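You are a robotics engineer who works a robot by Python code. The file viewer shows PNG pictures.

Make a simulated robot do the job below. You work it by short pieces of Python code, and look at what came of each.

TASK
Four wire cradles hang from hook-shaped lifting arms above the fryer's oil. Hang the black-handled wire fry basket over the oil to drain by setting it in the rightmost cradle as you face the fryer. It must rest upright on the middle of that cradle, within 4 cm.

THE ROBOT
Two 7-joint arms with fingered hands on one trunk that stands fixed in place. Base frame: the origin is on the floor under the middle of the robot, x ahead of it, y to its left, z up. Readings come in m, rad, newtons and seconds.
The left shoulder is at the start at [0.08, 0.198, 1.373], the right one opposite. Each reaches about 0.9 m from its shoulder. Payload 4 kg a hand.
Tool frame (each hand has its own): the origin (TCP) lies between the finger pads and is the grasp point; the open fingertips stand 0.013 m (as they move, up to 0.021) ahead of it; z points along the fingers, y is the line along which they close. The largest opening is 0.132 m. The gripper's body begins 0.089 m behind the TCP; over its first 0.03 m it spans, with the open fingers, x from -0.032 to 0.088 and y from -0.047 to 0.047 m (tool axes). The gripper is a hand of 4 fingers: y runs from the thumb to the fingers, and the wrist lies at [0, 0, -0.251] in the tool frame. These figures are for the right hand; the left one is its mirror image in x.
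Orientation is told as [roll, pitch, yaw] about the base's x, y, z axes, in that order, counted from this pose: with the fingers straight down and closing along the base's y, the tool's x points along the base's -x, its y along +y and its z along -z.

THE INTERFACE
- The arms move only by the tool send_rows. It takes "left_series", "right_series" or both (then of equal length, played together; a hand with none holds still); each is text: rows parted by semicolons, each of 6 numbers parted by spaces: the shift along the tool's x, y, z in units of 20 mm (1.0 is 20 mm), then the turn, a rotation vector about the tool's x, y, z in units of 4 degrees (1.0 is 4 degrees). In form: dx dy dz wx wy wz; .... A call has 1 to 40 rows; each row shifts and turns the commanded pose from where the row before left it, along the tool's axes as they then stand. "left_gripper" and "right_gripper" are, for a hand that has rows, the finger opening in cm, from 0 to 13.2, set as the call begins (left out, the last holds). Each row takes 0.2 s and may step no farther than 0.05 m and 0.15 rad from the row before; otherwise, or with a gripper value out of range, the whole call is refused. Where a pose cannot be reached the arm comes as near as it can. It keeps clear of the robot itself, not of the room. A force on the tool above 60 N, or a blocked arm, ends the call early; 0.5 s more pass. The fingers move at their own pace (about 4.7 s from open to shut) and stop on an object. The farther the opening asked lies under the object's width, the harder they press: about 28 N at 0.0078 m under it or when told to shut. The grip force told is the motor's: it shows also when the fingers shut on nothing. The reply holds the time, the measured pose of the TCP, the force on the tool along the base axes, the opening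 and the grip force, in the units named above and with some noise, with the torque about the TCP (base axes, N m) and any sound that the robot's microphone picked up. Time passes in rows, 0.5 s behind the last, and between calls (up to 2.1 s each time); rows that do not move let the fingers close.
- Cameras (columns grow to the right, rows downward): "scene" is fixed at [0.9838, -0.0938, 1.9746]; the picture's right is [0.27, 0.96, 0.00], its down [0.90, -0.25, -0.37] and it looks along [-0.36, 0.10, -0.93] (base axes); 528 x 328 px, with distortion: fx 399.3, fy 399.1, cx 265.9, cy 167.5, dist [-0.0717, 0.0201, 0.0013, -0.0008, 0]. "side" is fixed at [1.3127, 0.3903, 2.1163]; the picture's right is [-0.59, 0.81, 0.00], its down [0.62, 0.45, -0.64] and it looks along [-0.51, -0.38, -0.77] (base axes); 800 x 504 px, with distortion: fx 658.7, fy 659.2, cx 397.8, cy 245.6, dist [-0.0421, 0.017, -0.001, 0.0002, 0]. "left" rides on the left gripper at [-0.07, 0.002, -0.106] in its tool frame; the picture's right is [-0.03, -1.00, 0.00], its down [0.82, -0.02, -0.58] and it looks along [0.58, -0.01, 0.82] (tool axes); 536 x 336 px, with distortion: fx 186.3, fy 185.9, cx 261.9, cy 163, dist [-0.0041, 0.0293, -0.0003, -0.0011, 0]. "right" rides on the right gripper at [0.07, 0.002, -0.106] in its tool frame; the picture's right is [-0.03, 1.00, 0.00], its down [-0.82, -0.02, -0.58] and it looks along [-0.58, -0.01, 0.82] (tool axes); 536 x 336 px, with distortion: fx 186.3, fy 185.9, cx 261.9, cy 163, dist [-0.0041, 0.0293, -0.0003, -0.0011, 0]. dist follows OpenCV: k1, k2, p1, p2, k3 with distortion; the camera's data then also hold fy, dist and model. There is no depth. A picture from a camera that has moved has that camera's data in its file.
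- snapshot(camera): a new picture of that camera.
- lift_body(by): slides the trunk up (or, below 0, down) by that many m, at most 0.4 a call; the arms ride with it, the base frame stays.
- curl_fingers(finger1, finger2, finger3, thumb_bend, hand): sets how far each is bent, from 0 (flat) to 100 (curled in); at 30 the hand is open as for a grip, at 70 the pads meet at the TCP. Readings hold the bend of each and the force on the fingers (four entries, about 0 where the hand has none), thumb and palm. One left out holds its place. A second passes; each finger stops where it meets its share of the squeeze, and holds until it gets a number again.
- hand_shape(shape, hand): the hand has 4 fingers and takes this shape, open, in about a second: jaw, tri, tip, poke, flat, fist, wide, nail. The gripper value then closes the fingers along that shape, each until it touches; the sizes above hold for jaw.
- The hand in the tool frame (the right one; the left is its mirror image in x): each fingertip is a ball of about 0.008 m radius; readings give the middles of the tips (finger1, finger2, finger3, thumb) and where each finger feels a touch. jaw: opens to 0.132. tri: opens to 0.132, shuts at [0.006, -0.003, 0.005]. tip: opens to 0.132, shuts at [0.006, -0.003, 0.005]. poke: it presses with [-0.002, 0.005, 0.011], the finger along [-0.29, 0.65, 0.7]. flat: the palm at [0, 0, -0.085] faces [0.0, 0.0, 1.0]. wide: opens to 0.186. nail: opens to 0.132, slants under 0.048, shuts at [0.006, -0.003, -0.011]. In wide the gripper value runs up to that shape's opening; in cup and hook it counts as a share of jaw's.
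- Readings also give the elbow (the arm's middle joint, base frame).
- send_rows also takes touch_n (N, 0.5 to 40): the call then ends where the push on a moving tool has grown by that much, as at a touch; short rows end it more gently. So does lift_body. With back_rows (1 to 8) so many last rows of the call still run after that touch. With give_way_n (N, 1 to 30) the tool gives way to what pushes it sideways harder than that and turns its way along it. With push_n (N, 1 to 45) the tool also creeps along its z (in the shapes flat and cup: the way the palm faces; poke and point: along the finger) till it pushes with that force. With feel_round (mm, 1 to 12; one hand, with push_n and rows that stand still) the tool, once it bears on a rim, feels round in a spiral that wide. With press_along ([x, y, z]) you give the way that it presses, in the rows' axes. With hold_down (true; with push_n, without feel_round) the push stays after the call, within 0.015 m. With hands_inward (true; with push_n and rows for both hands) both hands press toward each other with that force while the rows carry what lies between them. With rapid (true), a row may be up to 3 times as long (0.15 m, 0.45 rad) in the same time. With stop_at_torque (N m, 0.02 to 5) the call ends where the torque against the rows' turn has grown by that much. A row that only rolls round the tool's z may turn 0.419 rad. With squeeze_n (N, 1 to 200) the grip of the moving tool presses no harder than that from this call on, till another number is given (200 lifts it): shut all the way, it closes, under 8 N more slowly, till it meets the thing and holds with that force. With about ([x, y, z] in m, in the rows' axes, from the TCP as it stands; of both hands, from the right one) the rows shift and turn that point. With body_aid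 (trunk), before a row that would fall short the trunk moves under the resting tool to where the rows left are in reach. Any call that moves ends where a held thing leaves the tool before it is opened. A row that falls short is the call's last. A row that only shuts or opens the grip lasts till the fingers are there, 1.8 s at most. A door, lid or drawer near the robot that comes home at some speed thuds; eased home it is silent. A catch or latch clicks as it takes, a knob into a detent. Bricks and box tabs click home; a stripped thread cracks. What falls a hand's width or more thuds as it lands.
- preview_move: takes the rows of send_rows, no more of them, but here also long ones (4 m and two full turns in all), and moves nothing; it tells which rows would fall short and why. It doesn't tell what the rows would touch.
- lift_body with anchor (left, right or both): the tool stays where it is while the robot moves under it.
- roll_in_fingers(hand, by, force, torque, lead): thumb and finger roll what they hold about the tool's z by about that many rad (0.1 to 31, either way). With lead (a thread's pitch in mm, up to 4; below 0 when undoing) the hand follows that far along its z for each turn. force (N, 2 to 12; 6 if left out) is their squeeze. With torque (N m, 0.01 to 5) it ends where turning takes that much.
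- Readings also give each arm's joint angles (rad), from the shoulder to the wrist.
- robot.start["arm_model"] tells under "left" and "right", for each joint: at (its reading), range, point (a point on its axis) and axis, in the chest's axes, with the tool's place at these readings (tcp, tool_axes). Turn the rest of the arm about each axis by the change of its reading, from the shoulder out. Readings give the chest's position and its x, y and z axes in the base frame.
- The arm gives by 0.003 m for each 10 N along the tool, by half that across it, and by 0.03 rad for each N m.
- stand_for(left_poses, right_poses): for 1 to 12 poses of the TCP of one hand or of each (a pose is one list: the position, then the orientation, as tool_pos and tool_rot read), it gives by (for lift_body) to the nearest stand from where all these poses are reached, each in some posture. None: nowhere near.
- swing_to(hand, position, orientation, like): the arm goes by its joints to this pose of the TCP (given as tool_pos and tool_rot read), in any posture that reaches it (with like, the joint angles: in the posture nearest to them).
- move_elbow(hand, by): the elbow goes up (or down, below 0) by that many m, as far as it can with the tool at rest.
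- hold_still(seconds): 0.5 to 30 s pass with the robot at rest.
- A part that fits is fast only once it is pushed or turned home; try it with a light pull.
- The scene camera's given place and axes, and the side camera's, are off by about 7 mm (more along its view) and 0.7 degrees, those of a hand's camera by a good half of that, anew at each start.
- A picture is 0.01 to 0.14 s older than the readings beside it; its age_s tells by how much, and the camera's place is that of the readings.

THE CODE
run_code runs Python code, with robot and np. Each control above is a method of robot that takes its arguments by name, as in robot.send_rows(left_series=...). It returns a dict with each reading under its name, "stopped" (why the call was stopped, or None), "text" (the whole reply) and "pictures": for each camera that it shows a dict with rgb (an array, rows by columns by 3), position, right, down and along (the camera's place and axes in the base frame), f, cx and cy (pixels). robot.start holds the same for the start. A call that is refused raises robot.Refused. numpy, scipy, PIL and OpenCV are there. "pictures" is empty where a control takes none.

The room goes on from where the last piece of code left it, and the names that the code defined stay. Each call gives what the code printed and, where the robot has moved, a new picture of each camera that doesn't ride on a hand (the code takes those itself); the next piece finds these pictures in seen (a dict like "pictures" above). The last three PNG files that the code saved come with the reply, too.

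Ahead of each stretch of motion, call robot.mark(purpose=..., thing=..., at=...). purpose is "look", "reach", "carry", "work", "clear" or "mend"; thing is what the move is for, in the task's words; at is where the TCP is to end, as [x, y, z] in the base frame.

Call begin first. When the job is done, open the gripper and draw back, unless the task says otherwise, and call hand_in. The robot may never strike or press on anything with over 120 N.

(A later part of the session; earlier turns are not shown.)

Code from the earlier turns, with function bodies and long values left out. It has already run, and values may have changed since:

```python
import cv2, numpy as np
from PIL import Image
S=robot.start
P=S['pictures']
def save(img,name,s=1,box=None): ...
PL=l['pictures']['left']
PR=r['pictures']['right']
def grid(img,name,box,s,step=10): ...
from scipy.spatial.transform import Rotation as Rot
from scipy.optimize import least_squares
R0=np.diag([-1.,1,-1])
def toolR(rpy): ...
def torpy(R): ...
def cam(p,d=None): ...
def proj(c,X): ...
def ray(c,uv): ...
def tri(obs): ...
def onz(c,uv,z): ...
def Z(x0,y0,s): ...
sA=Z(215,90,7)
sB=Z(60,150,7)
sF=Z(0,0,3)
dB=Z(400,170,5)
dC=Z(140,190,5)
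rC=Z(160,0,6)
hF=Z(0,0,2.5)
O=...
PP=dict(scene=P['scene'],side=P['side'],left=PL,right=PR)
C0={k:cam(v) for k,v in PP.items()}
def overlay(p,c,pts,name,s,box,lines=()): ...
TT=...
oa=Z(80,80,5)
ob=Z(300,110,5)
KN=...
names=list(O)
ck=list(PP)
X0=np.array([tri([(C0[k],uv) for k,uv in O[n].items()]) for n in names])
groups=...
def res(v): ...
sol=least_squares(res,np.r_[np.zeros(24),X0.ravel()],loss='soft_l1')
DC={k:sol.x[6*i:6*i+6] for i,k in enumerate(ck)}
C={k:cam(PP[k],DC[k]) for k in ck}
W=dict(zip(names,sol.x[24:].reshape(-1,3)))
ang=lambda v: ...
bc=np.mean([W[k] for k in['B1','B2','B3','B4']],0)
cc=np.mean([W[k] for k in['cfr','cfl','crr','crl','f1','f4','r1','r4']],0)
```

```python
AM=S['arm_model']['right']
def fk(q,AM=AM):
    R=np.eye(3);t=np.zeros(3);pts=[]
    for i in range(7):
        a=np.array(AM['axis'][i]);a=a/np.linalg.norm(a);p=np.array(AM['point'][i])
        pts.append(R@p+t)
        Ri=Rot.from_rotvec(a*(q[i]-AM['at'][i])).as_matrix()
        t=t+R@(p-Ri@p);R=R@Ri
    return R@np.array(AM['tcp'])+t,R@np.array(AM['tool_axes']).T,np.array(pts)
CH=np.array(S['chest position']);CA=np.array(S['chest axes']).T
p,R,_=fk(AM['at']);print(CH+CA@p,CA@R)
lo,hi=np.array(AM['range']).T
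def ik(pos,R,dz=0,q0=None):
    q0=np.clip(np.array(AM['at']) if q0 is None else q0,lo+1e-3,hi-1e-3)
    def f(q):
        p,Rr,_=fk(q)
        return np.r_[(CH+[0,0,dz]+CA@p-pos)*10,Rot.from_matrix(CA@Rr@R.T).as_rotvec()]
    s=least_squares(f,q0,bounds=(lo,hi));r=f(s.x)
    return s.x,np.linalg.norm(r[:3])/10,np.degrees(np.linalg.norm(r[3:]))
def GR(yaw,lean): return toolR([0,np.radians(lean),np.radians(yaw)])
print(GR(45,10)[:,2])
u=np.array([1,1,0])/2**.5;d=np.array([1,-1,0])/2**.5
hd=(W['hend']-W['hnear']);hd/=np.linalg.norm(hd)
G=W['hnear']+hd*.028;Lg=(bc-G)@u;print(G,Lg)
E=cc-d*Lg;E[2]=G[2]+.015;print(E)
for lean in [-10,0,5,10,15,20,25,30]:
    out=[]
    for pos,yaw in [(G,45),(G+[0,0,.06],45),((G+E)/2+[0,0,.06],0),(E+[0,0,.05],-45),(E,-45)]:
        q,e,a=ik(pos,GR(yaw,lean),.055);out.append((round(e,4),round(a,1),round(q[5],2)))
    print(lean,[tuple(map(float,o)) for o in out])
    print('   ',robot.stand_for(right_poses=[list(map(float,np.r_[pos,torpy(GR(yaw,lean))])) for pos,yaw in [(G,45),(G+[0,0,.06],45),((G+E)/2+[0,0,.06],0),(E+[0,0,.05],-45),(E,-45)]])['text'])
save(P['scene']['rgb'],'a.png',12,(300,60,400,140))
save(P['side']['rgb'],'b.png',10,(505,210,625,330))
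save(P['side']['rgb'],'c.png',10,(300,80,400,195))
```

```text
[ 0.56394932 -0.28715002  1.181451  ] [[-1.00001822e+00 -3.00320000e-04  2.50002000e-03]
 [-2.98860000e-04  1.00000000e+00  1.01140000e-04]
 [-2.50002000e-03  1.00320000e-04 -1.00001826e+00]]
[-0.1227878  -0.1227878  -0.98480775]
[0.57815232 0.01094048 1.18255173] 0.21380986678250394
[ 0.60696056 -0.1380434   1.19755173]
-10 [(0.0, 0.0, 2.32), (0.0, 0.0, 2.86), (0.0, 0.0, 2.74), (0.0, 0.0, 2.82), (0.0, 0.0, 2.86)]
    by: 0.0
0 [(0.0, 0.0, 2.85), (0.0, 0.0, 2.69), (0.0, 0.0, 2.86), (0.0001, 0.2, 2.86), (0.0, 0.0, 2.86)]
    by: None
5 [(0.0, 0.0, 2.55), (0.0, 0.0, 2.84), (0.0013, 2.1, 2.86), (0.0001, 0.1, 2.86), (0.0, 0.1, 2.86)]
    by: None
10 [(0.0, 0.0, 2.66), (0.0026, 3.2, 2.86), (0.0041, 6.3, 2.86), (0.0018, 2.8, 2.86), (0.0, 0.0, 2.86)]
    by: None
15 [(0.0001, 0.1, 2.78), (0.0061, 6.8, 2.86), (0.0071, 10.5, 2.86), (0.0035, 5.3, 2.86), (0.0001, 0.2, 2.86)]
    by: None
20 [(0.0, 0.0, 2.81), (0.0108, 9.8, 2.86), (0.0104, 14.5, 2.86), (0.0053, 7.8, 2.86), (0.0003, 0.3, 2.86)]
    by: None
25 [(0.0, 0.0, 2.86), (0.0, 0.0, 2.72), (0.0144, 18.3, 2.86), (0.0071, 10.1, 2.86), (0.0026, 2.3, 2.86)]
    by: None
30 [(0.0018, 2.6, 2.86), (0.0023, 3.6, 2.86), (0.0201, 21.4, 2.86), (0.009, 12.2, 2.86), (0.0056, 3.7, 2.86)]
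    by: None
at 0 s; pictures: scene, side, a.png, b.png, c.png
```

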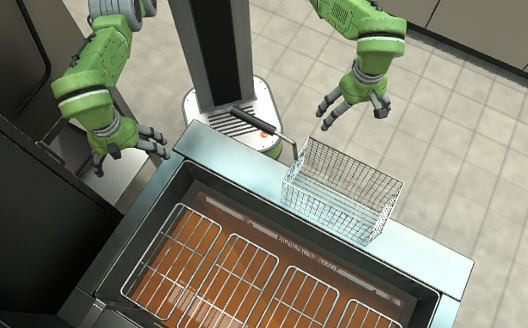

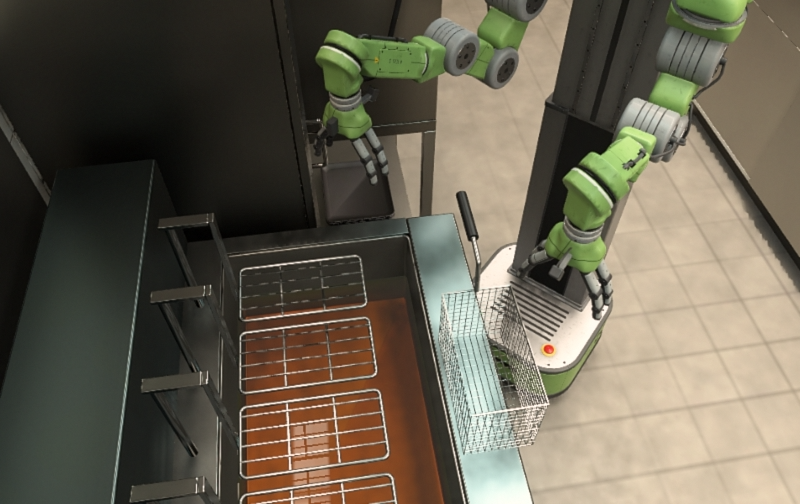

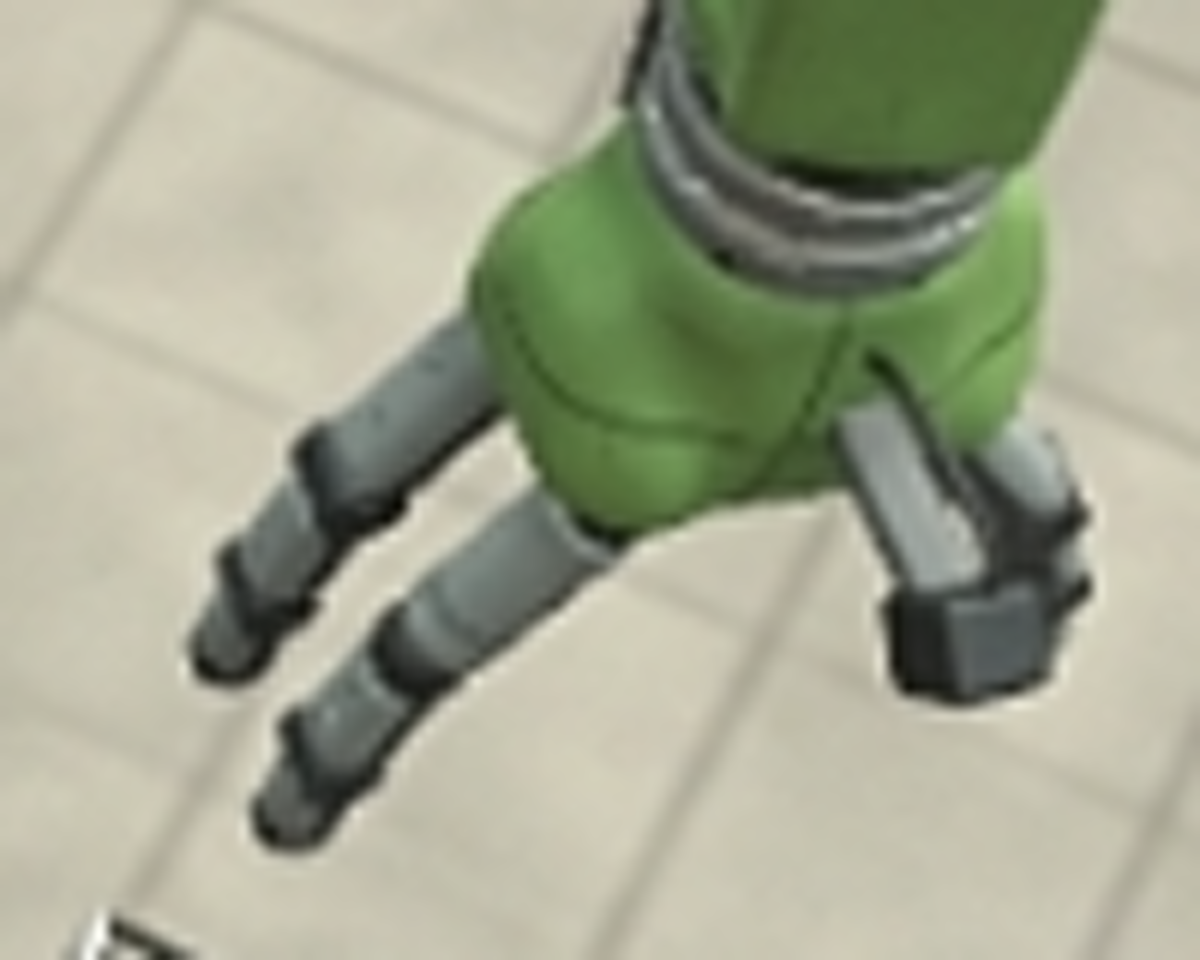

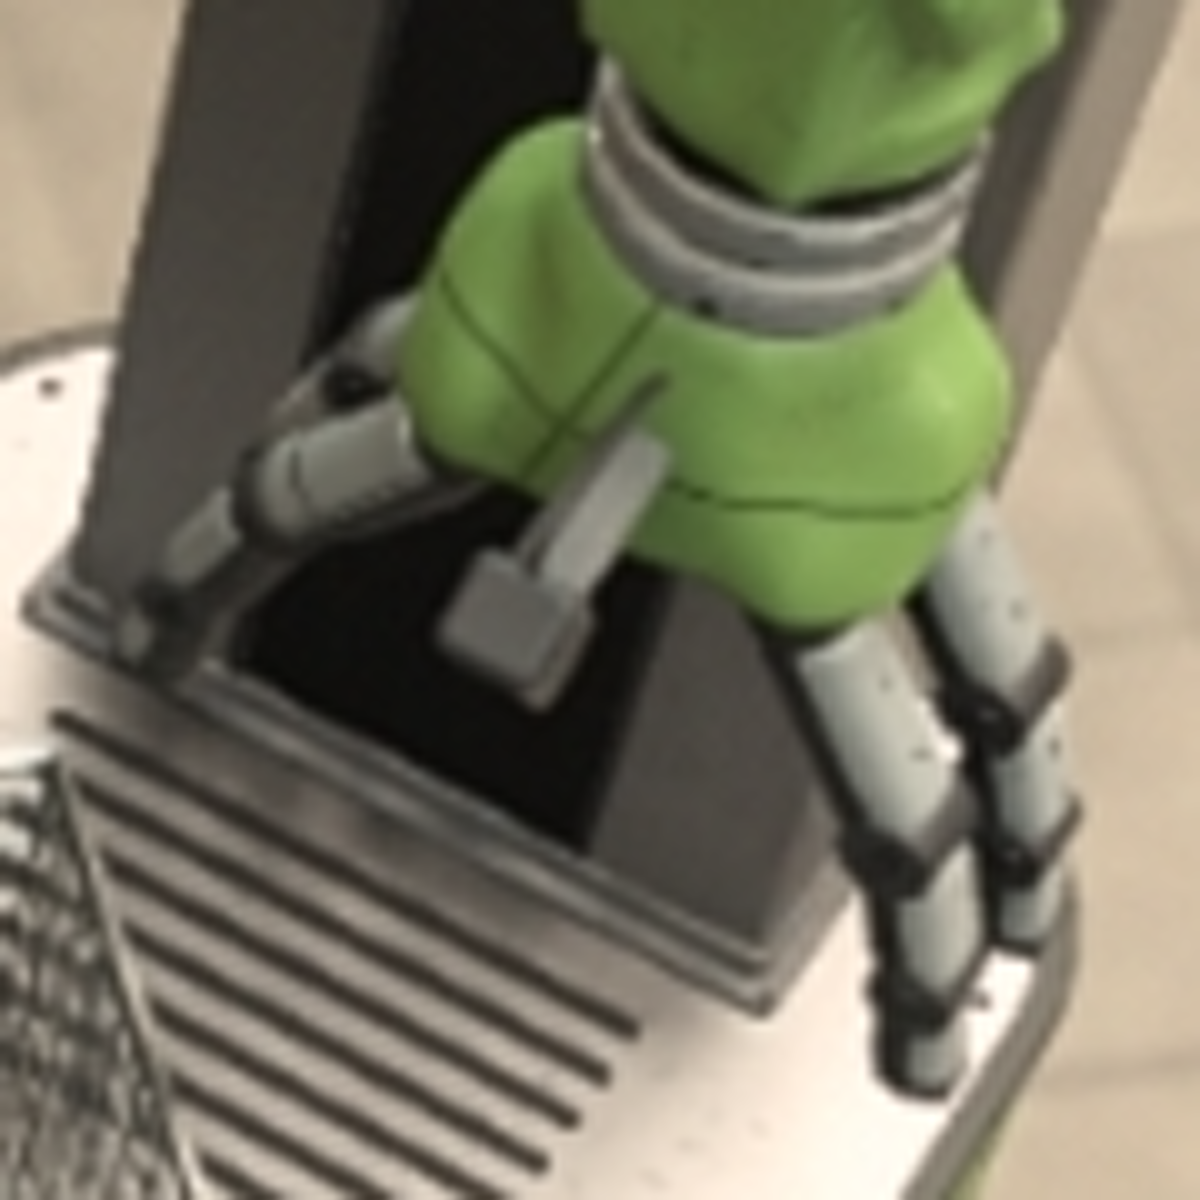

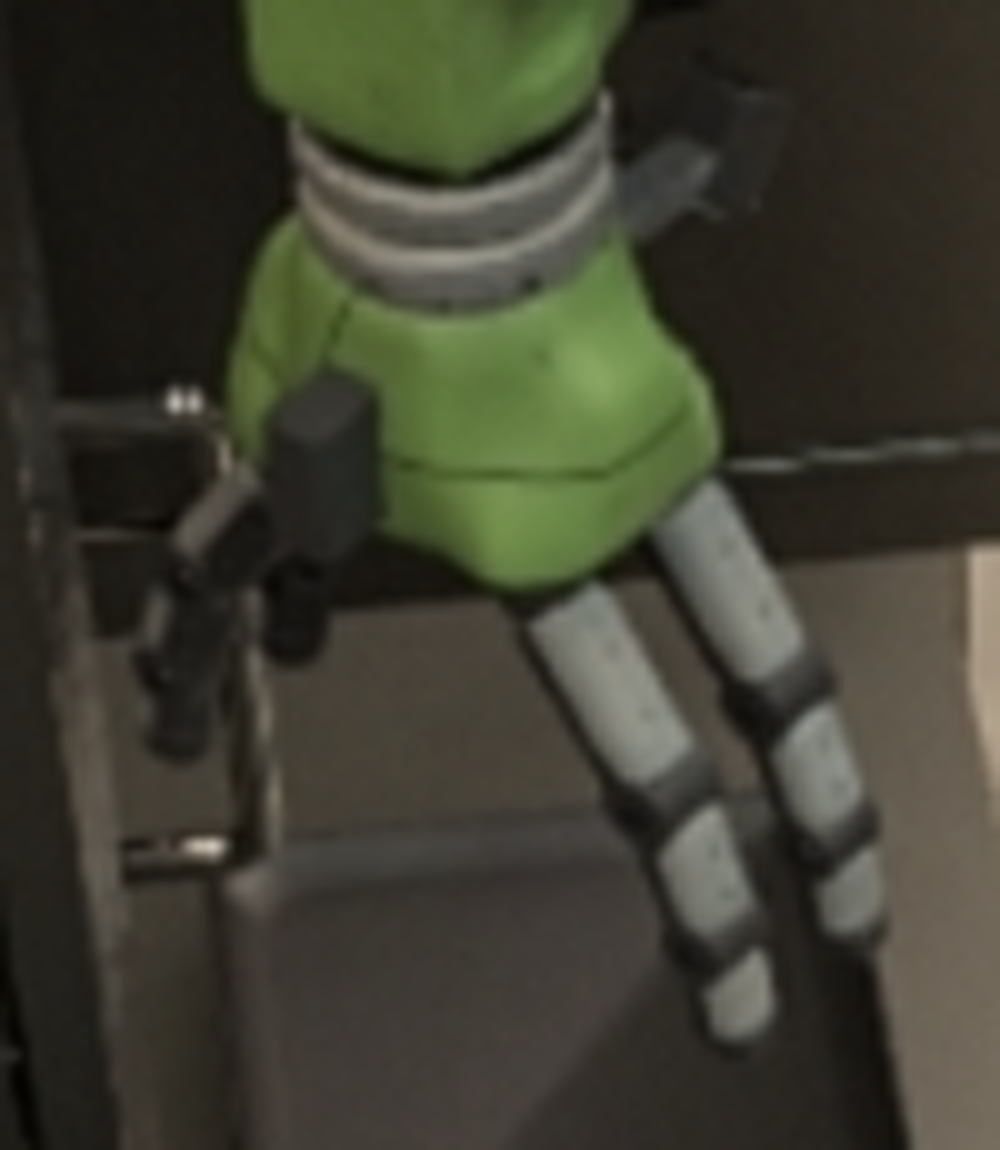

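```python
Rr=toolR(S['right_tool_rot']);pr=np.array(S['right_tool_pos'])
for nm,uv,x in [('pip',hF(1018,392),.029),('dip',hF(968,309),.027),('tip',hF(930,305),.018),('pipL',hF(252,405),.029),('dipL',hF(312,318),.027)]:
    c=C0['right'];o=Rr.T@(c['t']-pr);v=Rr.T@ray(c,uv);print(nm,(o+v*(x-o[0])/v[0]).round(4))
def ok(pos,yaw,lean):
    r=robot.stand_for(right_poses=[list(map(float,np.r_[pos,torpy(GR(yaw,lean))]))]);return r.get('by')
for nm,pos,yaw in [('G',G,45),('G+4',G+[0,0,.04],45),('G+5',G+[0,0,.05],45),('q',np.array([.62,-.03,1.23]),25),('mid62',np.array([.62,-.07,1.23]),0),('mid64',np.array([.64,-.07,1.23]),0),('mid66',np.array([.66,-.07,1.23]),0),('3q',np.array([.625,-.1,1.23]),-25),('E+3',E+[0,0,.03],-45),('E',E,-45)]:
    print(nm,[(l,ok(pos,yaw,l)) for l in [-9,-6,-3,0,3,6,9]])
# handle width
for k,(a,b) in dict(scene=(sA(432,262),sA(403,317)),side=(dB(343,348),dB(393,332))).items():
    print(k,np.linalg.norm(ray(C[k],a)-ray(C[k],b))*np.linalg.norm(W['hnear']-C[k]['t']))
```

```text
pip [ 0.029   0.0591 -0.0419]
dip [ 0.027   0.0725 -0.0036]
tip [0.018  0.0779 0.0201]
pipL [ 0.029  -0.0696 -0.0412]
dipL [ 0.027  -0.085  -0.0006]
G [(-9, 0.0), (-6, 0.0), (-3, 0.0), (0, 0.0), (3, 0.0), (6, 0.0), (9, None)]
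G+4 [(-9, 0.0), (-6, 0.0), (-3, 0.0), (0, 0.0), (3, None), (6, None), (9, None)]
G+5 [(-9, 0.0), (-6, 0.0), (-3, 0.0), (0, None), (3, None), (6, None), (9, None)]
q [(-9, 0.0), (-6, 0.0), (-3, 0.0), (0, 0.0), (3, 0.0), (6, None), (9, None)]
mid62 [(-9, 0.0), (-6, 0.0), (-3, 0.0), (0, 0.0), (3, None), (6, None), (9, None)]
mid64 [(-9, 0.0), (-6, 0.0), (-3, 0.0), (0, 0.0), (3, 0.0), (6, 0.0), (9, None)]
mid66 [(-9, 0.0), (-6, 0.0), (-3, 0.0), (0, 0.0), (3, None), (6, None), (9, None)]
3q [(-9, 0.0), (-6, 0.0), (-3, 0.0), (0, 0.0), (3, None), (6, None), (9, None)]
E+3 [(-9, 0.0), (-6, 0.0), (-3, 0.0), (0, None), (3, None), (6, None), (9, None)]
E [(-9, 0.0), (-6, 0.0), (-3, 0.0), (0, 0.0), (3, 0.0), (6, None), (9, None)]
scene 0.019733698187926318
side 0.019454565334833262
at 0 s; pictures: scene, side
```

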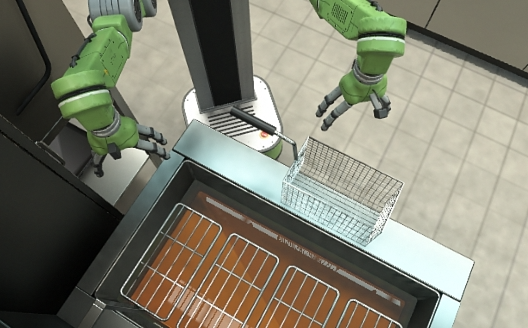

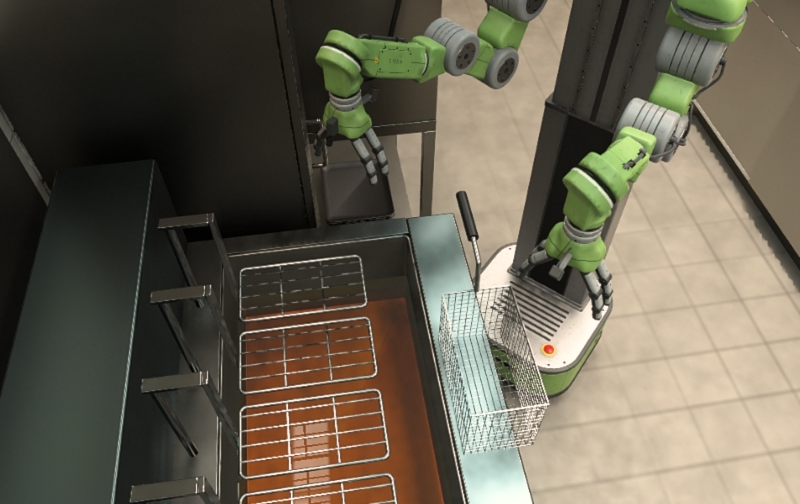

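```python
from scipy.interpolate import PchipInterpolator
def rows(p0,R0_,poses):
    out=[];p,R=np.array(p0),R0_
    for p1,R1 in poses:
        a=R.T@(p1-p)/.02;w=np.degrees(Rot.from_matrix(R.T@R1).as_rotvec())/4
        out.append(' '.join('%.4f'%x for x in np.r_[a,w]));p,R=p1,R1
    return '; '.join(out)
def path(keys,n,ts=None,ease=True):
    keys=np.array(keys,float);ts=np.linspace(0,1,len(keys)) if ts is None else ts
    f=PchipInterpolator(ts,keys);s=np.arange(1,n+1)/n
    if ease: s=.5*s+.5*(3*s**2-2*s**3)
    return [(k[:3],GR(k[3],k[4])) for k in f(s)]
def show(r,keys=('stopped','time_s','right_tool_pos','right_tool_rot','right_contact_force','right_ft_torque','right_gripper_width','right_gripper_force','right_bend','right_finger forces','right_fingertips','right_joint angles','left_tool_pos','trunk travel left (down, up)')):
    for k in keys: print(k,r.get(k))
robot.mark(purpose='reach',thing='black-handled wire fry basket',at=[0.569,-0.287,1.234])
r=robot.lift_body(by=0.055);show(r)
p0=np.array(r['right_tool_pos']);Rc=toolR(r['right_tool_rot'])
PRE=np.r_[G[:2]-u[:2]*.003,1.222]
ps=path([np.r_[p0,0,0],[.59,-.14,1.236,22,-3],np.r_[PRE,45,0]],14)
for p_,R_ in ps: print(p_.round(3),np.round(ik(p_,R_,.055)[1:],3))
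ser=rows(p0,Rc,ps)
print(robot.preview_move(right_series=ser)['text'])
```

```text
stopped None
time_s 1.3
right_tool_pos [0.5677, -0.288, 1.2332]
right_tool_rot [0.0, 0.003, -0.001]
right_contact_force [0.3, -0.2, 0.2]
right_ft_torque [0.03, 0.01, 0.01]
right_gripper_width 0.1319
right_gripper_force 0.2
right_bend [30.0, 30.0, 30.0, 30.0]
right_finger forces [0.0, 0.1, 0.0, 0.0, 0.0, 0.0]
right_fingertips [[0.0178, 0.0741, 0.0053], [-0.0182, 0.0742, 0.0053], [-0.0176, -0.0739, 0.0048], [0.0177, -0.0738, 0.0049]]
right_joint angles [0.183, 0.419, 1.585, 0.058, 1.841, 2.866, 0.087]
left_tool_pos [0.5969, 0.2191, 1.2341]
trunk travel left (down, up) [-0.838, 0.002]
[ 0.571 -0.275  1.234] [0. 0.]
[ 0.575 -0.259  1.235] [0. 0.]
[ 0.579 -0.239  1.235] [0. 0.]
[ 0.584 -0.216  1.236] [0. 0.]
[ 0.587 -0.192  1.236] [0.    0.003]
[ 0.589 -0.166  1.236] [0. 0.]
[ 0.59  -0.14   1.236] [0. 0.]
[ 0.59  -0.114  1.235] [0. 0.]
[ 0.589 -0.088  1.234] [0.    0.005]
[ 0.587 -0.063  1.232] [0. 0.]
[ 0.584 -0.041  1.229] [0.    0.001]
[ 0.582 -0.021  1.226] [0. 0.]
[ 0.579 -0.004  1.224] [0. 0.]
[0.576 0.009 1.222] [0. 0.]
every row is in reach
right fingertips at the last pose, as now bent (base frame): [[0.509, 0.049, 1.219], [0.534, 0.075, 1.219], [0.639, -0.03, 1.219], [0.614, -0.055, 1.219]]
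at 1 s; pictures: scene, side
```

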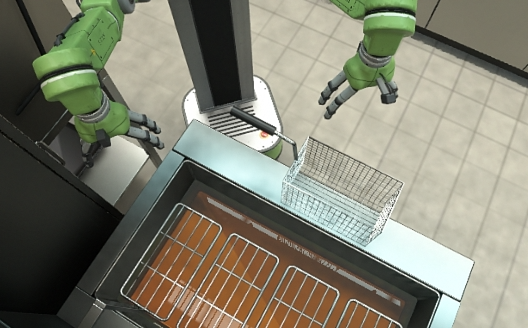

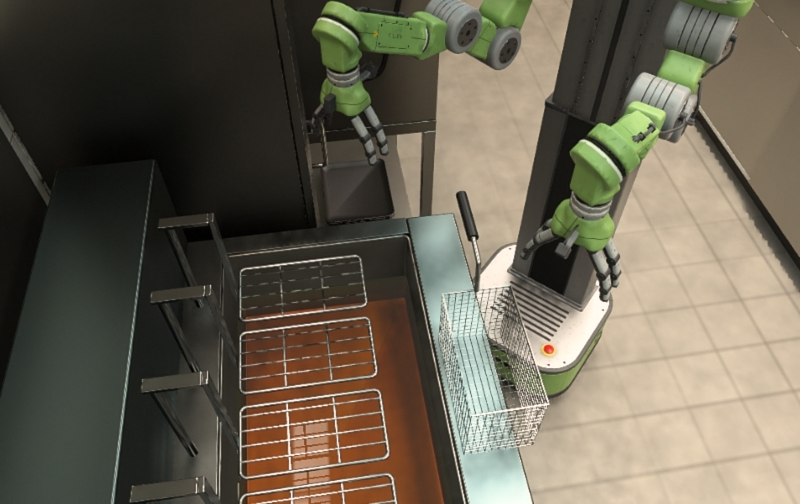

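```python
PR1=robot.snapshot(camera='right')['pictures']['right'];PL1=robot.snapshot(camera='left')['pictures']['left']
PRE[2]=1.225
ps=path([np.r_[p0,0,0],[.59,-.14,1.238,22,-3],np.r_[PRE,45,0]],14)
robot.mark(purpose='reach',thing='black-handled wire fry basket',at=list(map(float,PRE)))
r=robot.send_rows(right_series=rows(p0,Rc,ps),right_gripper=5.5);show(r)
cmd=ps[-1]
print(list(r['pictures']))
PR2=robot.snapshot(camera='right')['pictures']['right'];PL2=robot.snapshot(camera='left')['pictures']['left']
pts=[W[k] for k in ['hend','hnear','bend','att','B1','B2','B3','B4','b2','b4','L1','L2']]+[G]
overlay(PR2,cam(PR2,DC['right']),pts,'a.png',3,(0,0,536,336))
overlay(PL2,cam(PL2,DC['left']),pts,'b.png',3,(0,0,536,336))
sd=robot.snapshot(camera='side')['pictures']['side'];sc=robot.snapshot(camera='scene')['pictures']['scene']
def tips(r): return np.array(r['right_tool_pos'])+np.array(r['right_fingertips'])@toolR(r['right_tool_rot']).T
i1=overlay(sd,C['side'],tips(r),None,8,(425,150,525,270));i2=overlay(sc,C['scene'],tips(r),None,12,(225,70,305,150))
Image.fromarray(np.hstack([i1,i2])).save('c.png')
```

```text
stopped None
time_s 5.0
right_tool_pos [0.5729, 0.0086, 1.2266]
right_tool_rot [-0.003, -0.002, 0.789]
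right_contact_force [-0.7, 0.3, -0.6]
right_ft_torque [-0.01, -0.01, 0.02]
right_gripper_width 0.0555
right_gripper_force 0.0
right_bend [54.0, 54.0, 53.0, 53.0]
right_finger forces [0.0, 0.0, 0.1, 0.0, 0.0, 0.0]
right_fingertips [[0.0179, 0.035, 0.0055], [-0.0176, 0.0352, 0.0047], [-0.0184, -0.0367, 0.005], [0.0182, -0.0351, 0.0059]]
right_joint angles [-0.398, 0.59, 1.306, 0.147, 1.925, 2.772, -0.033]
left_tool_pos [0.5969, 0.2209, 1.2334]
trunk travel left (down, up) [-0.838, 0.002]
[]
at 5 s; pictures: scene, side, a.png, b.png, c.png
```

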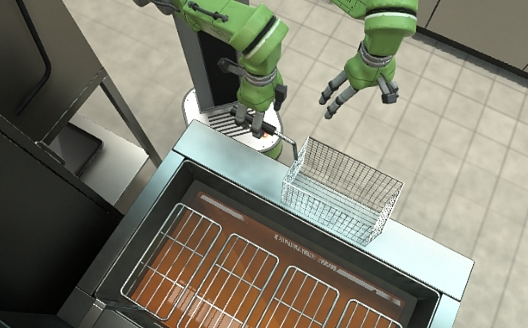

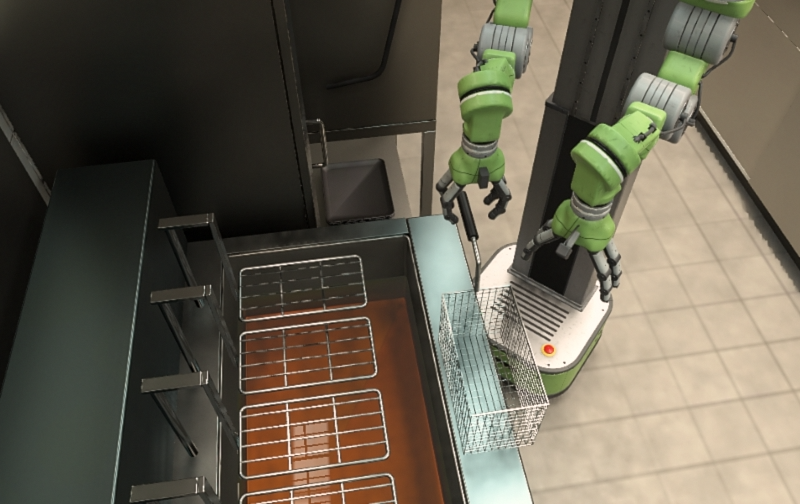

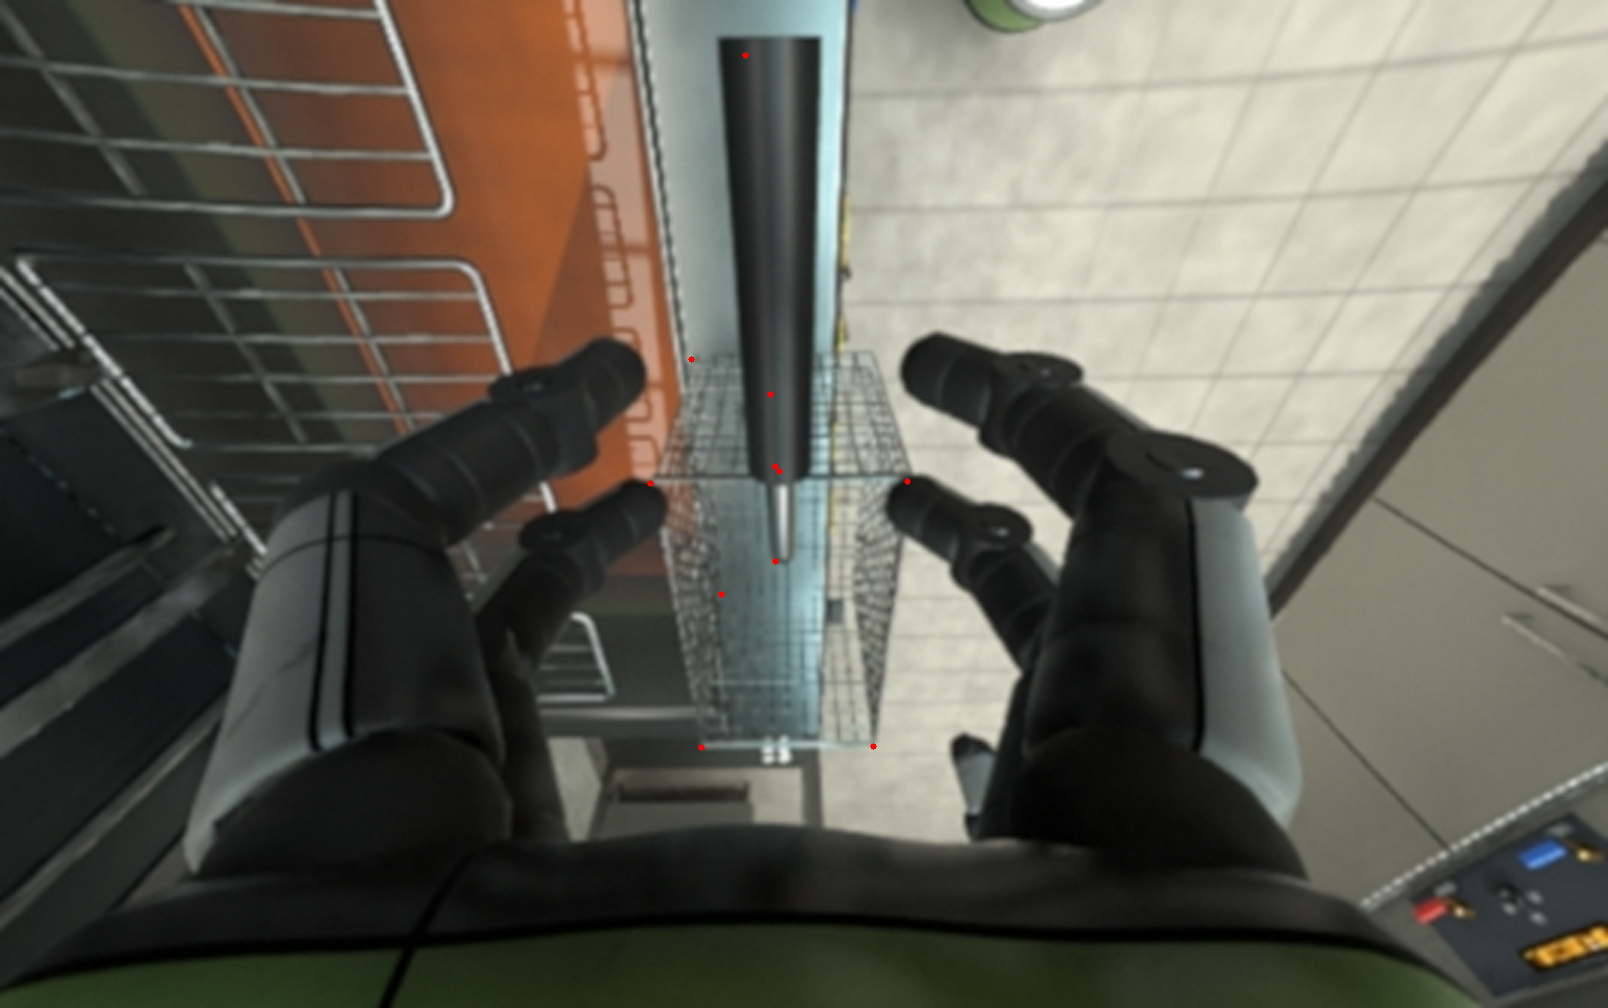

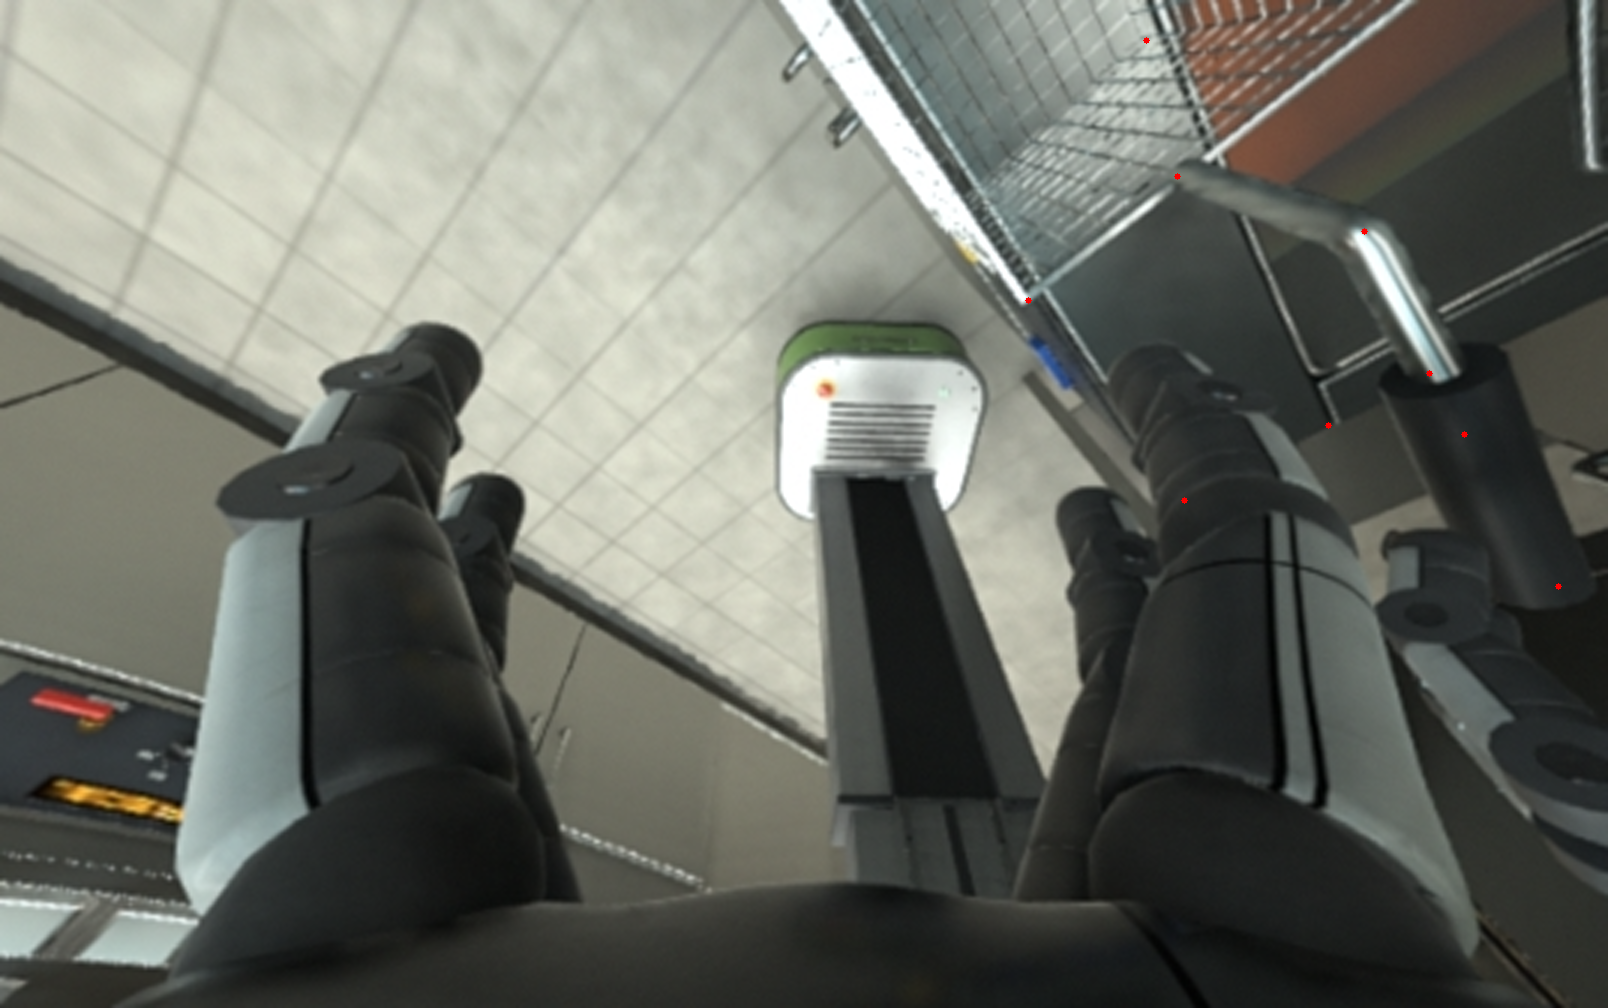

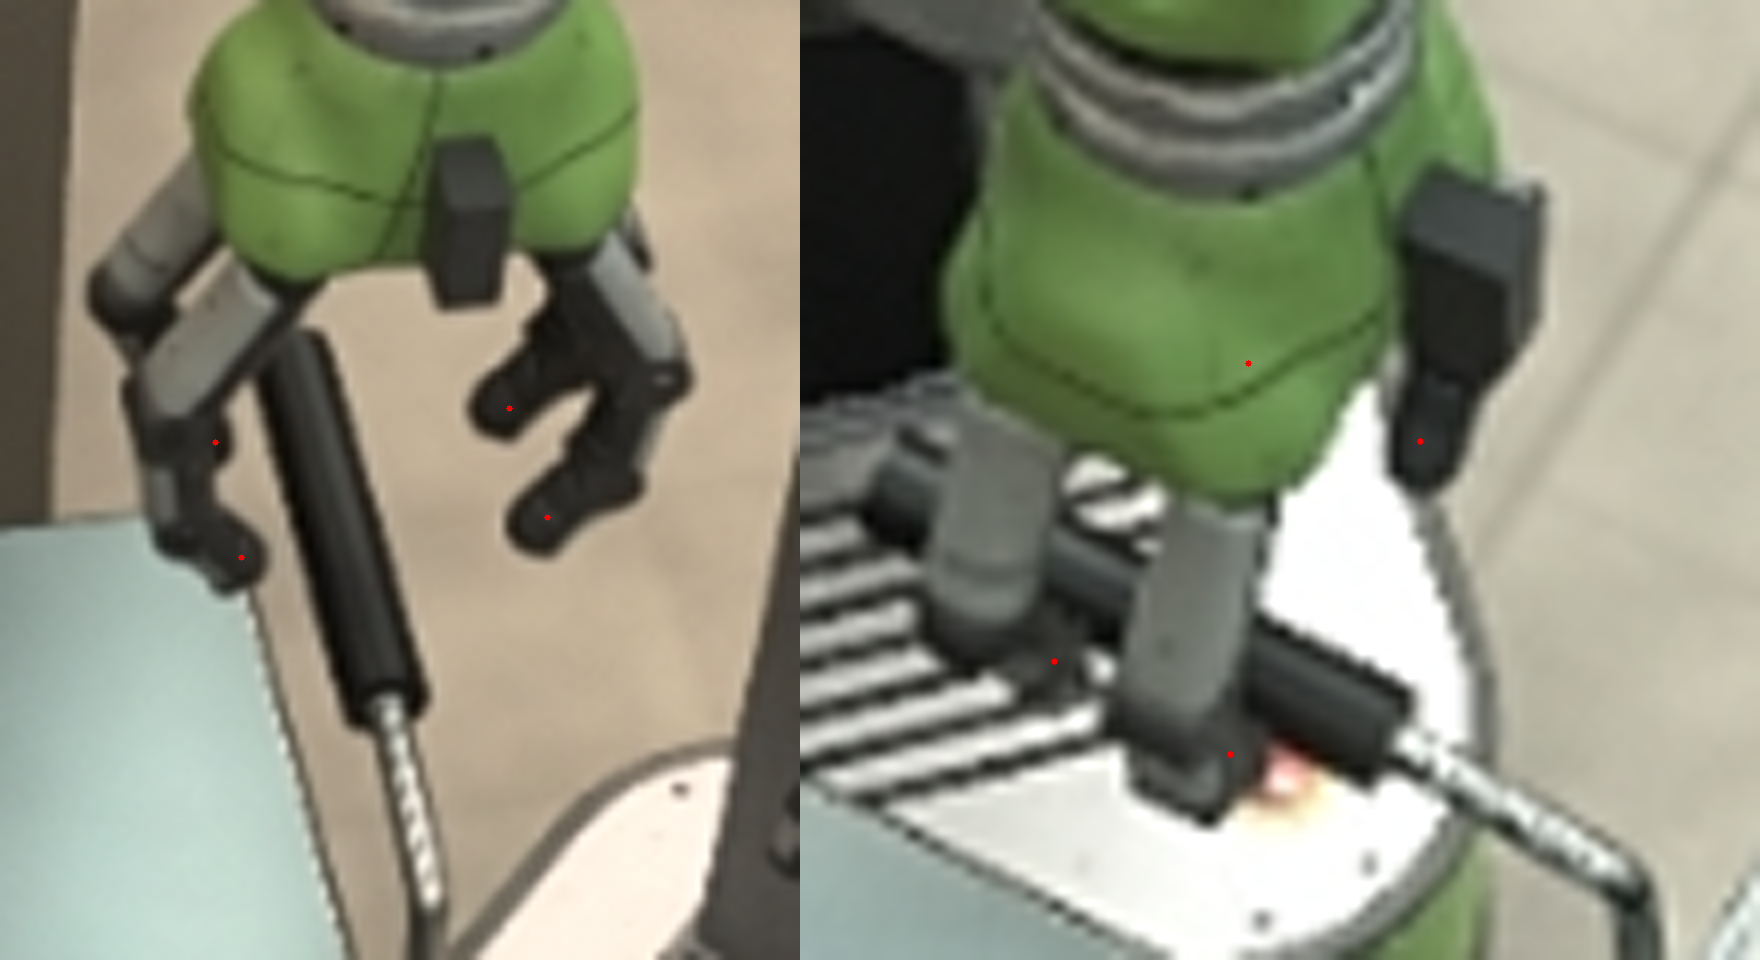

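```python
h3=Z(0,0,3)
cr=cam(PR2,DC['right']);cl=cam(PL2,DC['left'])
for nm,o in dict(hnear=[(cr,h3(780,468)),(cl,h3(1440,370))],hend=[(cr,h3(770,39)),(cl,h3(1548,588))],bend=[(cr,h3(781,557)),(cl,h3(1362,228))]).items():
    print(nm,tri(o).round(4),tri([(cam(PR2),o[0][1]),(cam(PL2),o[1][1])]).round(4),W[nm].round(4))
Rr=toolR(r['right_tool_rot']);pr=np.array(r['right_tool_pos'])
print(proj(cr,tips(r))*3+1,proj(cam(PR2),tips(r))*3+1,proj(cl,tips(r))*3+1)
for nm,uv,x in [('pip',h3(1185,465),.029),('dip',h3(1040,368),.027),('dip2',h3(997,528),-.009)]:
    c=cam(PR2);o=Rr.T@(c['t']-pr);v=Rr.T@ray(c,uv);print(nm,(o+v*(x-o[0])/v[0]).round(4))
SH=np.array([.08,-.198])
for lean in [8,12,16,20]:
  for xm in [.60,.62,.64]:
    lc=lean-3
    ps=path([np.r_[PRE,45,0],np.r_[G,45,lean]],5)+path([np.r_[G,45,lean],np.r_[G+[.01,0,.035],45,lc]],3)
    ps+=path([np.r_[G+[.01,0,.035],45,lc],[xm,-.06,1.222,0,lc],np.r_[E+[0,0,.022],-45,lc]],16)+path([np.r_[E+[0,0,.022],-45,lc],np.r_[E,-45,lean]],3)
    print(lean,xm,[round(float(ik(p_,R_,.055)[2]),1) for p_,R_ in ps[::2]])
    print(robot.preview_move(right_series=rows(*cmd,ps))['text'][:500])
```

```text
hnear [0.5975 0.0317 1.1811] [0.5982 0.0271 1.1792] [0.5973 0.0311 1.1797]
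hend [ 0.5195 -0.0458  1.1898] [ 0.5199 -0.0498  1.189 ] [ 0.5232 -0.0469  1.1907]
bend [0.6337 0.0666 1.1699] [0.6348 0.062  1.1673] [0.6344 0.0658 1.1712]
[[929.99373792 371.63470629]
 [913.59712624 502.68862921]
 [633.82426766 509.71254386]
 [612.1520229  376.05341181]] [[945.67530421 384.41846674]
 [928.06600457 514.26695046]
 [647.97911582 522.10027918]
 [627.85945164 390.23883855]] [[1454.48400846  621.42379958]
 [1422.91815467  559.50574224]
 [2003.65981819  372.80295123]
 [1957.81883998  489.94885764]]
pip [ 0.029   0.0532 -0.0454]
dip [ 0.027   0.0485 -0.0079]
dip2 [-0.009   0.046  -0.0118]
8 0.6 [0.0, 0.0, 0.0, 0.0, 0.0, 0.0, 0.0, 0.1, 0.2, 0.1, 0.1, 0.0, 0.1, 0.0]
every row is in reach
right fingertips at the last pose, as now bent (base frame): [[0.617, -0.099, 1.197], [0.642, -0.124, 1.192], [0.592, -0.175, 1.192], [0.567, -0.149, 1.197]]
8 0.62 [0.0, 0.0, 0.0, 0.0, 0.0, 0.0, 0.0, 0.0, 0.0, 0.0, 0.2, 0.0, 0.1, 0.0]
every row is in reach
right fingertips at the last pose, as now bent (base frame): [[0.617, -0.099, 1.197], [0.642, -0.124, 1.193], [0.592, -0.174, 1.192], [0.567, -0.149, 1.197]]
8 0.64 [0.0, 0.0, 0.0, 0.0, 0.0, 0.0, 0.0, 0.0, 0.0, 0.0, 0.0, 0.0, 0.1, 0.0]
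every row is in reach
right fingertips at the last pose, as now bent (base frame): [[0.617, -0.099, 1.197], [0.642, -0.124, 1.192], [0.592, -0.175, 1.192], [0.567, -0.149, 1.197]]
12 0.6 [0.0, 0.0, 0.0, 0.0, 0.0, 0.0, 0.1, 0.0, 0.1, 0.0, 0.0, 0.0, 0.0, 0.1]
right hand would fall short: row 14 (row 14: joint 4, 6 at its end (1 is at the shoulder); short by 0.006 m and 0.052 rad; another posture of the arm reaches the last pose; with body_aid the robot looks for a place from which the rows are in reach)
right fingertips at the last pose, as now bent (base frame): [[0.617, -0.099, 1.199], [0.642, -0.124, 1.191], [0.592, -0.174, 1.191], [0.567, -0.149, 1.199]]
12 0.62 [0.0, 0.0, 0.0, 0.0, 0.1, 0.0, 0.0, 0.0, 0.0, 0.0, 0.0, 0.0, 0.0, 0.1]
every row is in reach
right fingertips at the last pose, as now bent (base frame): [[0.617, -0.099, 1.199], [0.642, -0.124, 1.191], [0.592, -0.174, 1.191], [0.567, -0.148, 1.198]]
12 0.64 [0.0, 0.0, 0.0, 0.0, 0.2, 0.0, 0.0, 0.0, 0.0, 0.0, 0.0, 0.0, 0.0, 0.1]
every row is in reach
right fingertips at the last pose, as now bent (base frame): [[0.617, -0.099, 1.199], [0.642, -0.124, 1.191], [0.592, -0.174, 1.191], [0.567, -0.149, 1.199]]
16 0.6 [0.0, 0.0, 0.0, 0.0, 0.0, 0.9, 2.1, 2.9, 3.1, 2.6, 1.7, 0.7, 0.0, 0.2]
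right hand would fall short: row 9, 11, 13 (row 9: joint 4, 6 at its end (1 is at the shoulder); short by 0.006 m and 0.052 rad; another posture of the arm reaches the last pose; with body_aid the robot looks for a place from which the rows are in reach)
right fingertips at the last pose, as now bent (base frame): [[0.617, -0.099, 1.2], [0.641, -0.123, 1.19], [0.591, -0.174, 1.19], [0.567, -0.149, 1.2]]
16 0.62 [0.0, 0.0, 0.0, 0.0, 0.0, 0.0, 0.0, 0.0, 0.0, 0.1, 0.1, 0.3, 0.0, 0.2]
right hand would fall short: row 19 (row 19: joint 4, 6 at its end (1 is at the shoulder); short by 0.012 m and 0.122 rad; another posture of the arm reaches the last pose; with body_aid the robot looks for a place from which the rows are in reach)
right fingertips at the last pose, as now bent (base frame): [[0.617, -0.099, 1.2], [0.641, -0.123, 1.19], [0.591, -0.174, 1.19], [0.567, -0.148, 1.2]]
16 0.64 [0.0, 0.0, 0.0, 0.0, 0.0, 0.0, 0.0, 0.0, 0.0, 0.0, 0.1, 0.1, 0.0, 0.2]
right hand would fall short: row 23 (row 23: joint 4, 6 at its end (1 is at the shoulder); short by 0.006 m and 0.035 rad; another posture of the arm reaches the last pose; with body_aid the robot looks for a place from which the rows are in reach)
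right fingertips at the last pose, as now bent (base frame): [[0.617, -0.099, 1.2], [0.641, -0.123, 1.19], [0.591, -0.174, 1.19], [0.567, -0.148, 1.199]]
20 0.6 [0.0, 0.1, 0.0, 0.1, 0.4, 0.3, 3.1, 5.3, 5.8, 5.2, 4.1, 2.8, 1.7, 0.3]
right hand would fall short: row 7, 9, 12, 15 (row 7: joint 4, 6 at its end (1 is at the shoulder); short by 0.016 m and 0.017 rad; no clear posture reaches the last pose from here; it does with the tool turned by [0.262, 0.0, -0.07] rad about the base axes; with body_aid the robot looks for a place from which the rows are in reach)
right fingertips at the last pose, as now bent (base frame): [[0.617, -0.099, 1.201], [0.641, -0.123, 1.189], [0.591, -0.173, 1.189], [0.567, -0.149, 1.201]]
20 0.62 [0.0, 0.1, 0.0, 0.1, 0.1, 0.0, 0.0, 0.0, 0.0, 1.1, 2.2, 2.3, 1.7, 0.3]
right hand would fall short: row 7, 18, 20, 23 (row 7: joint 4, 6 at its end (1 is at the shoulder); short by 0.016 m and 0.017 rad; no clear posture reaches the last pose from here; it does with the tool turned by [0.262, 0.0, -0.07] rad about the base axes; with body_aid the robot looks for a place from which the rows are in reach)
right fingertips at the last pose, as now bent (base frame): [[0.617, -0.099, 1.201], [0.641, -0.123, 1.189], [0.59, -0.173, 1.189], [0.567, -0.149, 1.201]]
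20 0.64 [0.0, 0.1, 0.0, 0.1, 0.0, 0.1, 0.3, 1.0, 0.0, 0.2, 0.0, 1.8, 1.7, 0.3]
right hand would fall short: row 7, 22, 23 (row 7: joint 4, 6 at its end (1 is at the shoulder); short by 0.016 m and 0.017 rad; no clear posture reaches the last pose from here; it does with the tool turned by [0.262, 0.0, -0.07] rad about the base axes; with body_aid the robot looks for a place from which the rows are in reach)
right fingertips at the last pose, as now bent (base frame): [[0.617, -0.099, 1.201], [0.641, -0.123, 1.189], [0.591, -0.173, 1.189], [0.567, -0.149, 1.201]]
at 5 s; pictures: scene, side
```

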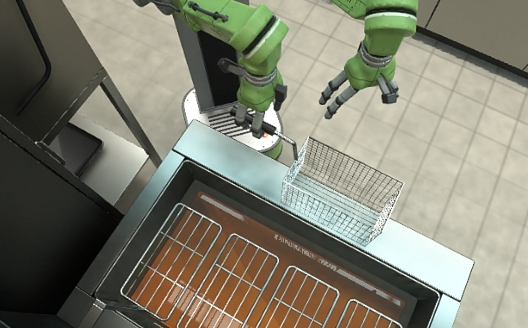

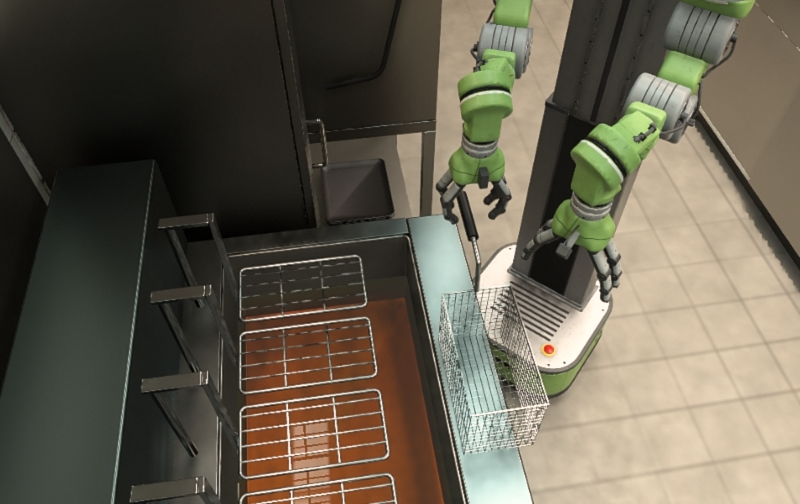

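```python
camT=np.array([.07,.002,-.106])
Rct=Rot.from_matrix([toolR(S['right_tool_rot']).T@cam(P['right'])['R'],toolR(r['right_tool_rot']).T@cam(PR2)['R']]).mean().as_matrix()
def meas(n=5):
    ps_=[];Rs=[]
    for i in range(n):
        c=cam(robot.snapshot(camera='right')['pictures']['right']);R=c['R']@Rct.T;ps_.append(c['t']-R@camT);Rs.append(R)
    return np.mean(ps_,0),Rot.from_matrix(Rs).mean().as_matrix(),np.std(ps_,0)
m=meas();print(m[0],np.degrees(torpy(m[1])),m[2],cmd[0])
hn=np.array([.5975,.0305,1.1803]);he=np.array([.520,-.047,1.190]);hd=(he-hn)/np.linalg.norm(he-hn)
GA=hn+hd*.029
LEAN=13
GT=GA-GR(45,LEAN)[:,2]*.004
cmd=((m[0]*2+np.array(r['right_tool_pos'])+cmd[0])/4,cmd[1])
ps=path([np.r_[cmd[0],45,0],np.r_[GT,45,LEAN]],7)
ser=rows(*cmd,ps);t=robot.preview_move(right_series=ser)['text'];print(t,GT)
if t.startswith('every'):
    robot.mark(purpose='reach',thing='black-handled wire fry basket',at=list(map(float,GT)))
    r=robot.send_rows(right_series=ser,right_gripper=3.6);show(r);cmd=ps[-1]
    m=meas();print(m[0],np.degrees(torpy(m[1])))
def look(pts):
    global qR,qL,sd,sc
    qR=robot.snapshot(camera='right')['pictures']['right'];qL=robot.snapshot(camera='left')['pictures']['left']
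    sd=robot.snapshot(camera='side')['pictures']['side'];sc=robot.snapshot(camera='scene')['pictures']['scene']
    overlay(qR,cam(qR,DC['right']),pts,'a.png',3,(0,0,536,336))
    overlay(qL,cam(qL,DC['left']),pts,'b.png',5,(300,0,536,260))
    i1=overlay(sd,C['side'],pts,None,3,(400,150,600,470));i2=overlay(sc,C['scene'],pts,None,5,(215,70,425,262))
    Image.fromarray(np.hstack([i1,i2])).save('c.png')
look(list(tips(r))+[hn,he])
```

```text
[0.57298171 0.00759811 1.22863686] [-0.16984878 -0.10663498 45.10919574] [0. 0. 0.] [0.576031   0.00881916 1.225     ]
every row is in reach
right fingertips at the last pose, as now bent (base frame): [[0.54, 0.024, 1.186], [0.565, 0.049, 1.178], [0.615, -0.001, 1.178], [0.59, -0.025, 1.186]] [0.57771    0.01071    1.18675406]
stopped None
time_s 6.8
right_tool_pos [0.5789, 0.0132, 1.186]
right_tool_rot [0.001, 0.227, 0.789]
right_contact_force [-0.1, -0.9, 0.0]
right_ft_torque [0.0, -0.01, 0.02]
right_gripper_width 0.0352
right_gripper_force 0.0
right_bend [60.0, 60.0, 59.0, 60.0]
right_finger forces [0.0, 0.0, 0.1, 0.0, 0.0, 0.0]
right_fingertips [[0.0179, 0.0255, 0.0051], [-0.0184, 0.0251, 0.0056], [-0.0183, -0.0266, 0.0052], [0.0191, -0.0265, 0.0053]]
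right_joint angles [-0.436, 0.864, 0.906, 0.072, 1.799, 2.819, -0.07]
left_tool_pos [0.597, 0.221, 1.2333]
trunk travel left (down, up) [-0.838, 0.002]
[0.57800636 0.01184248 1.18734217] [ 0.08487597 13.03264883 45.22178347]
at 7 s; pictures: scene, side, a.png, b.png, c.png
```

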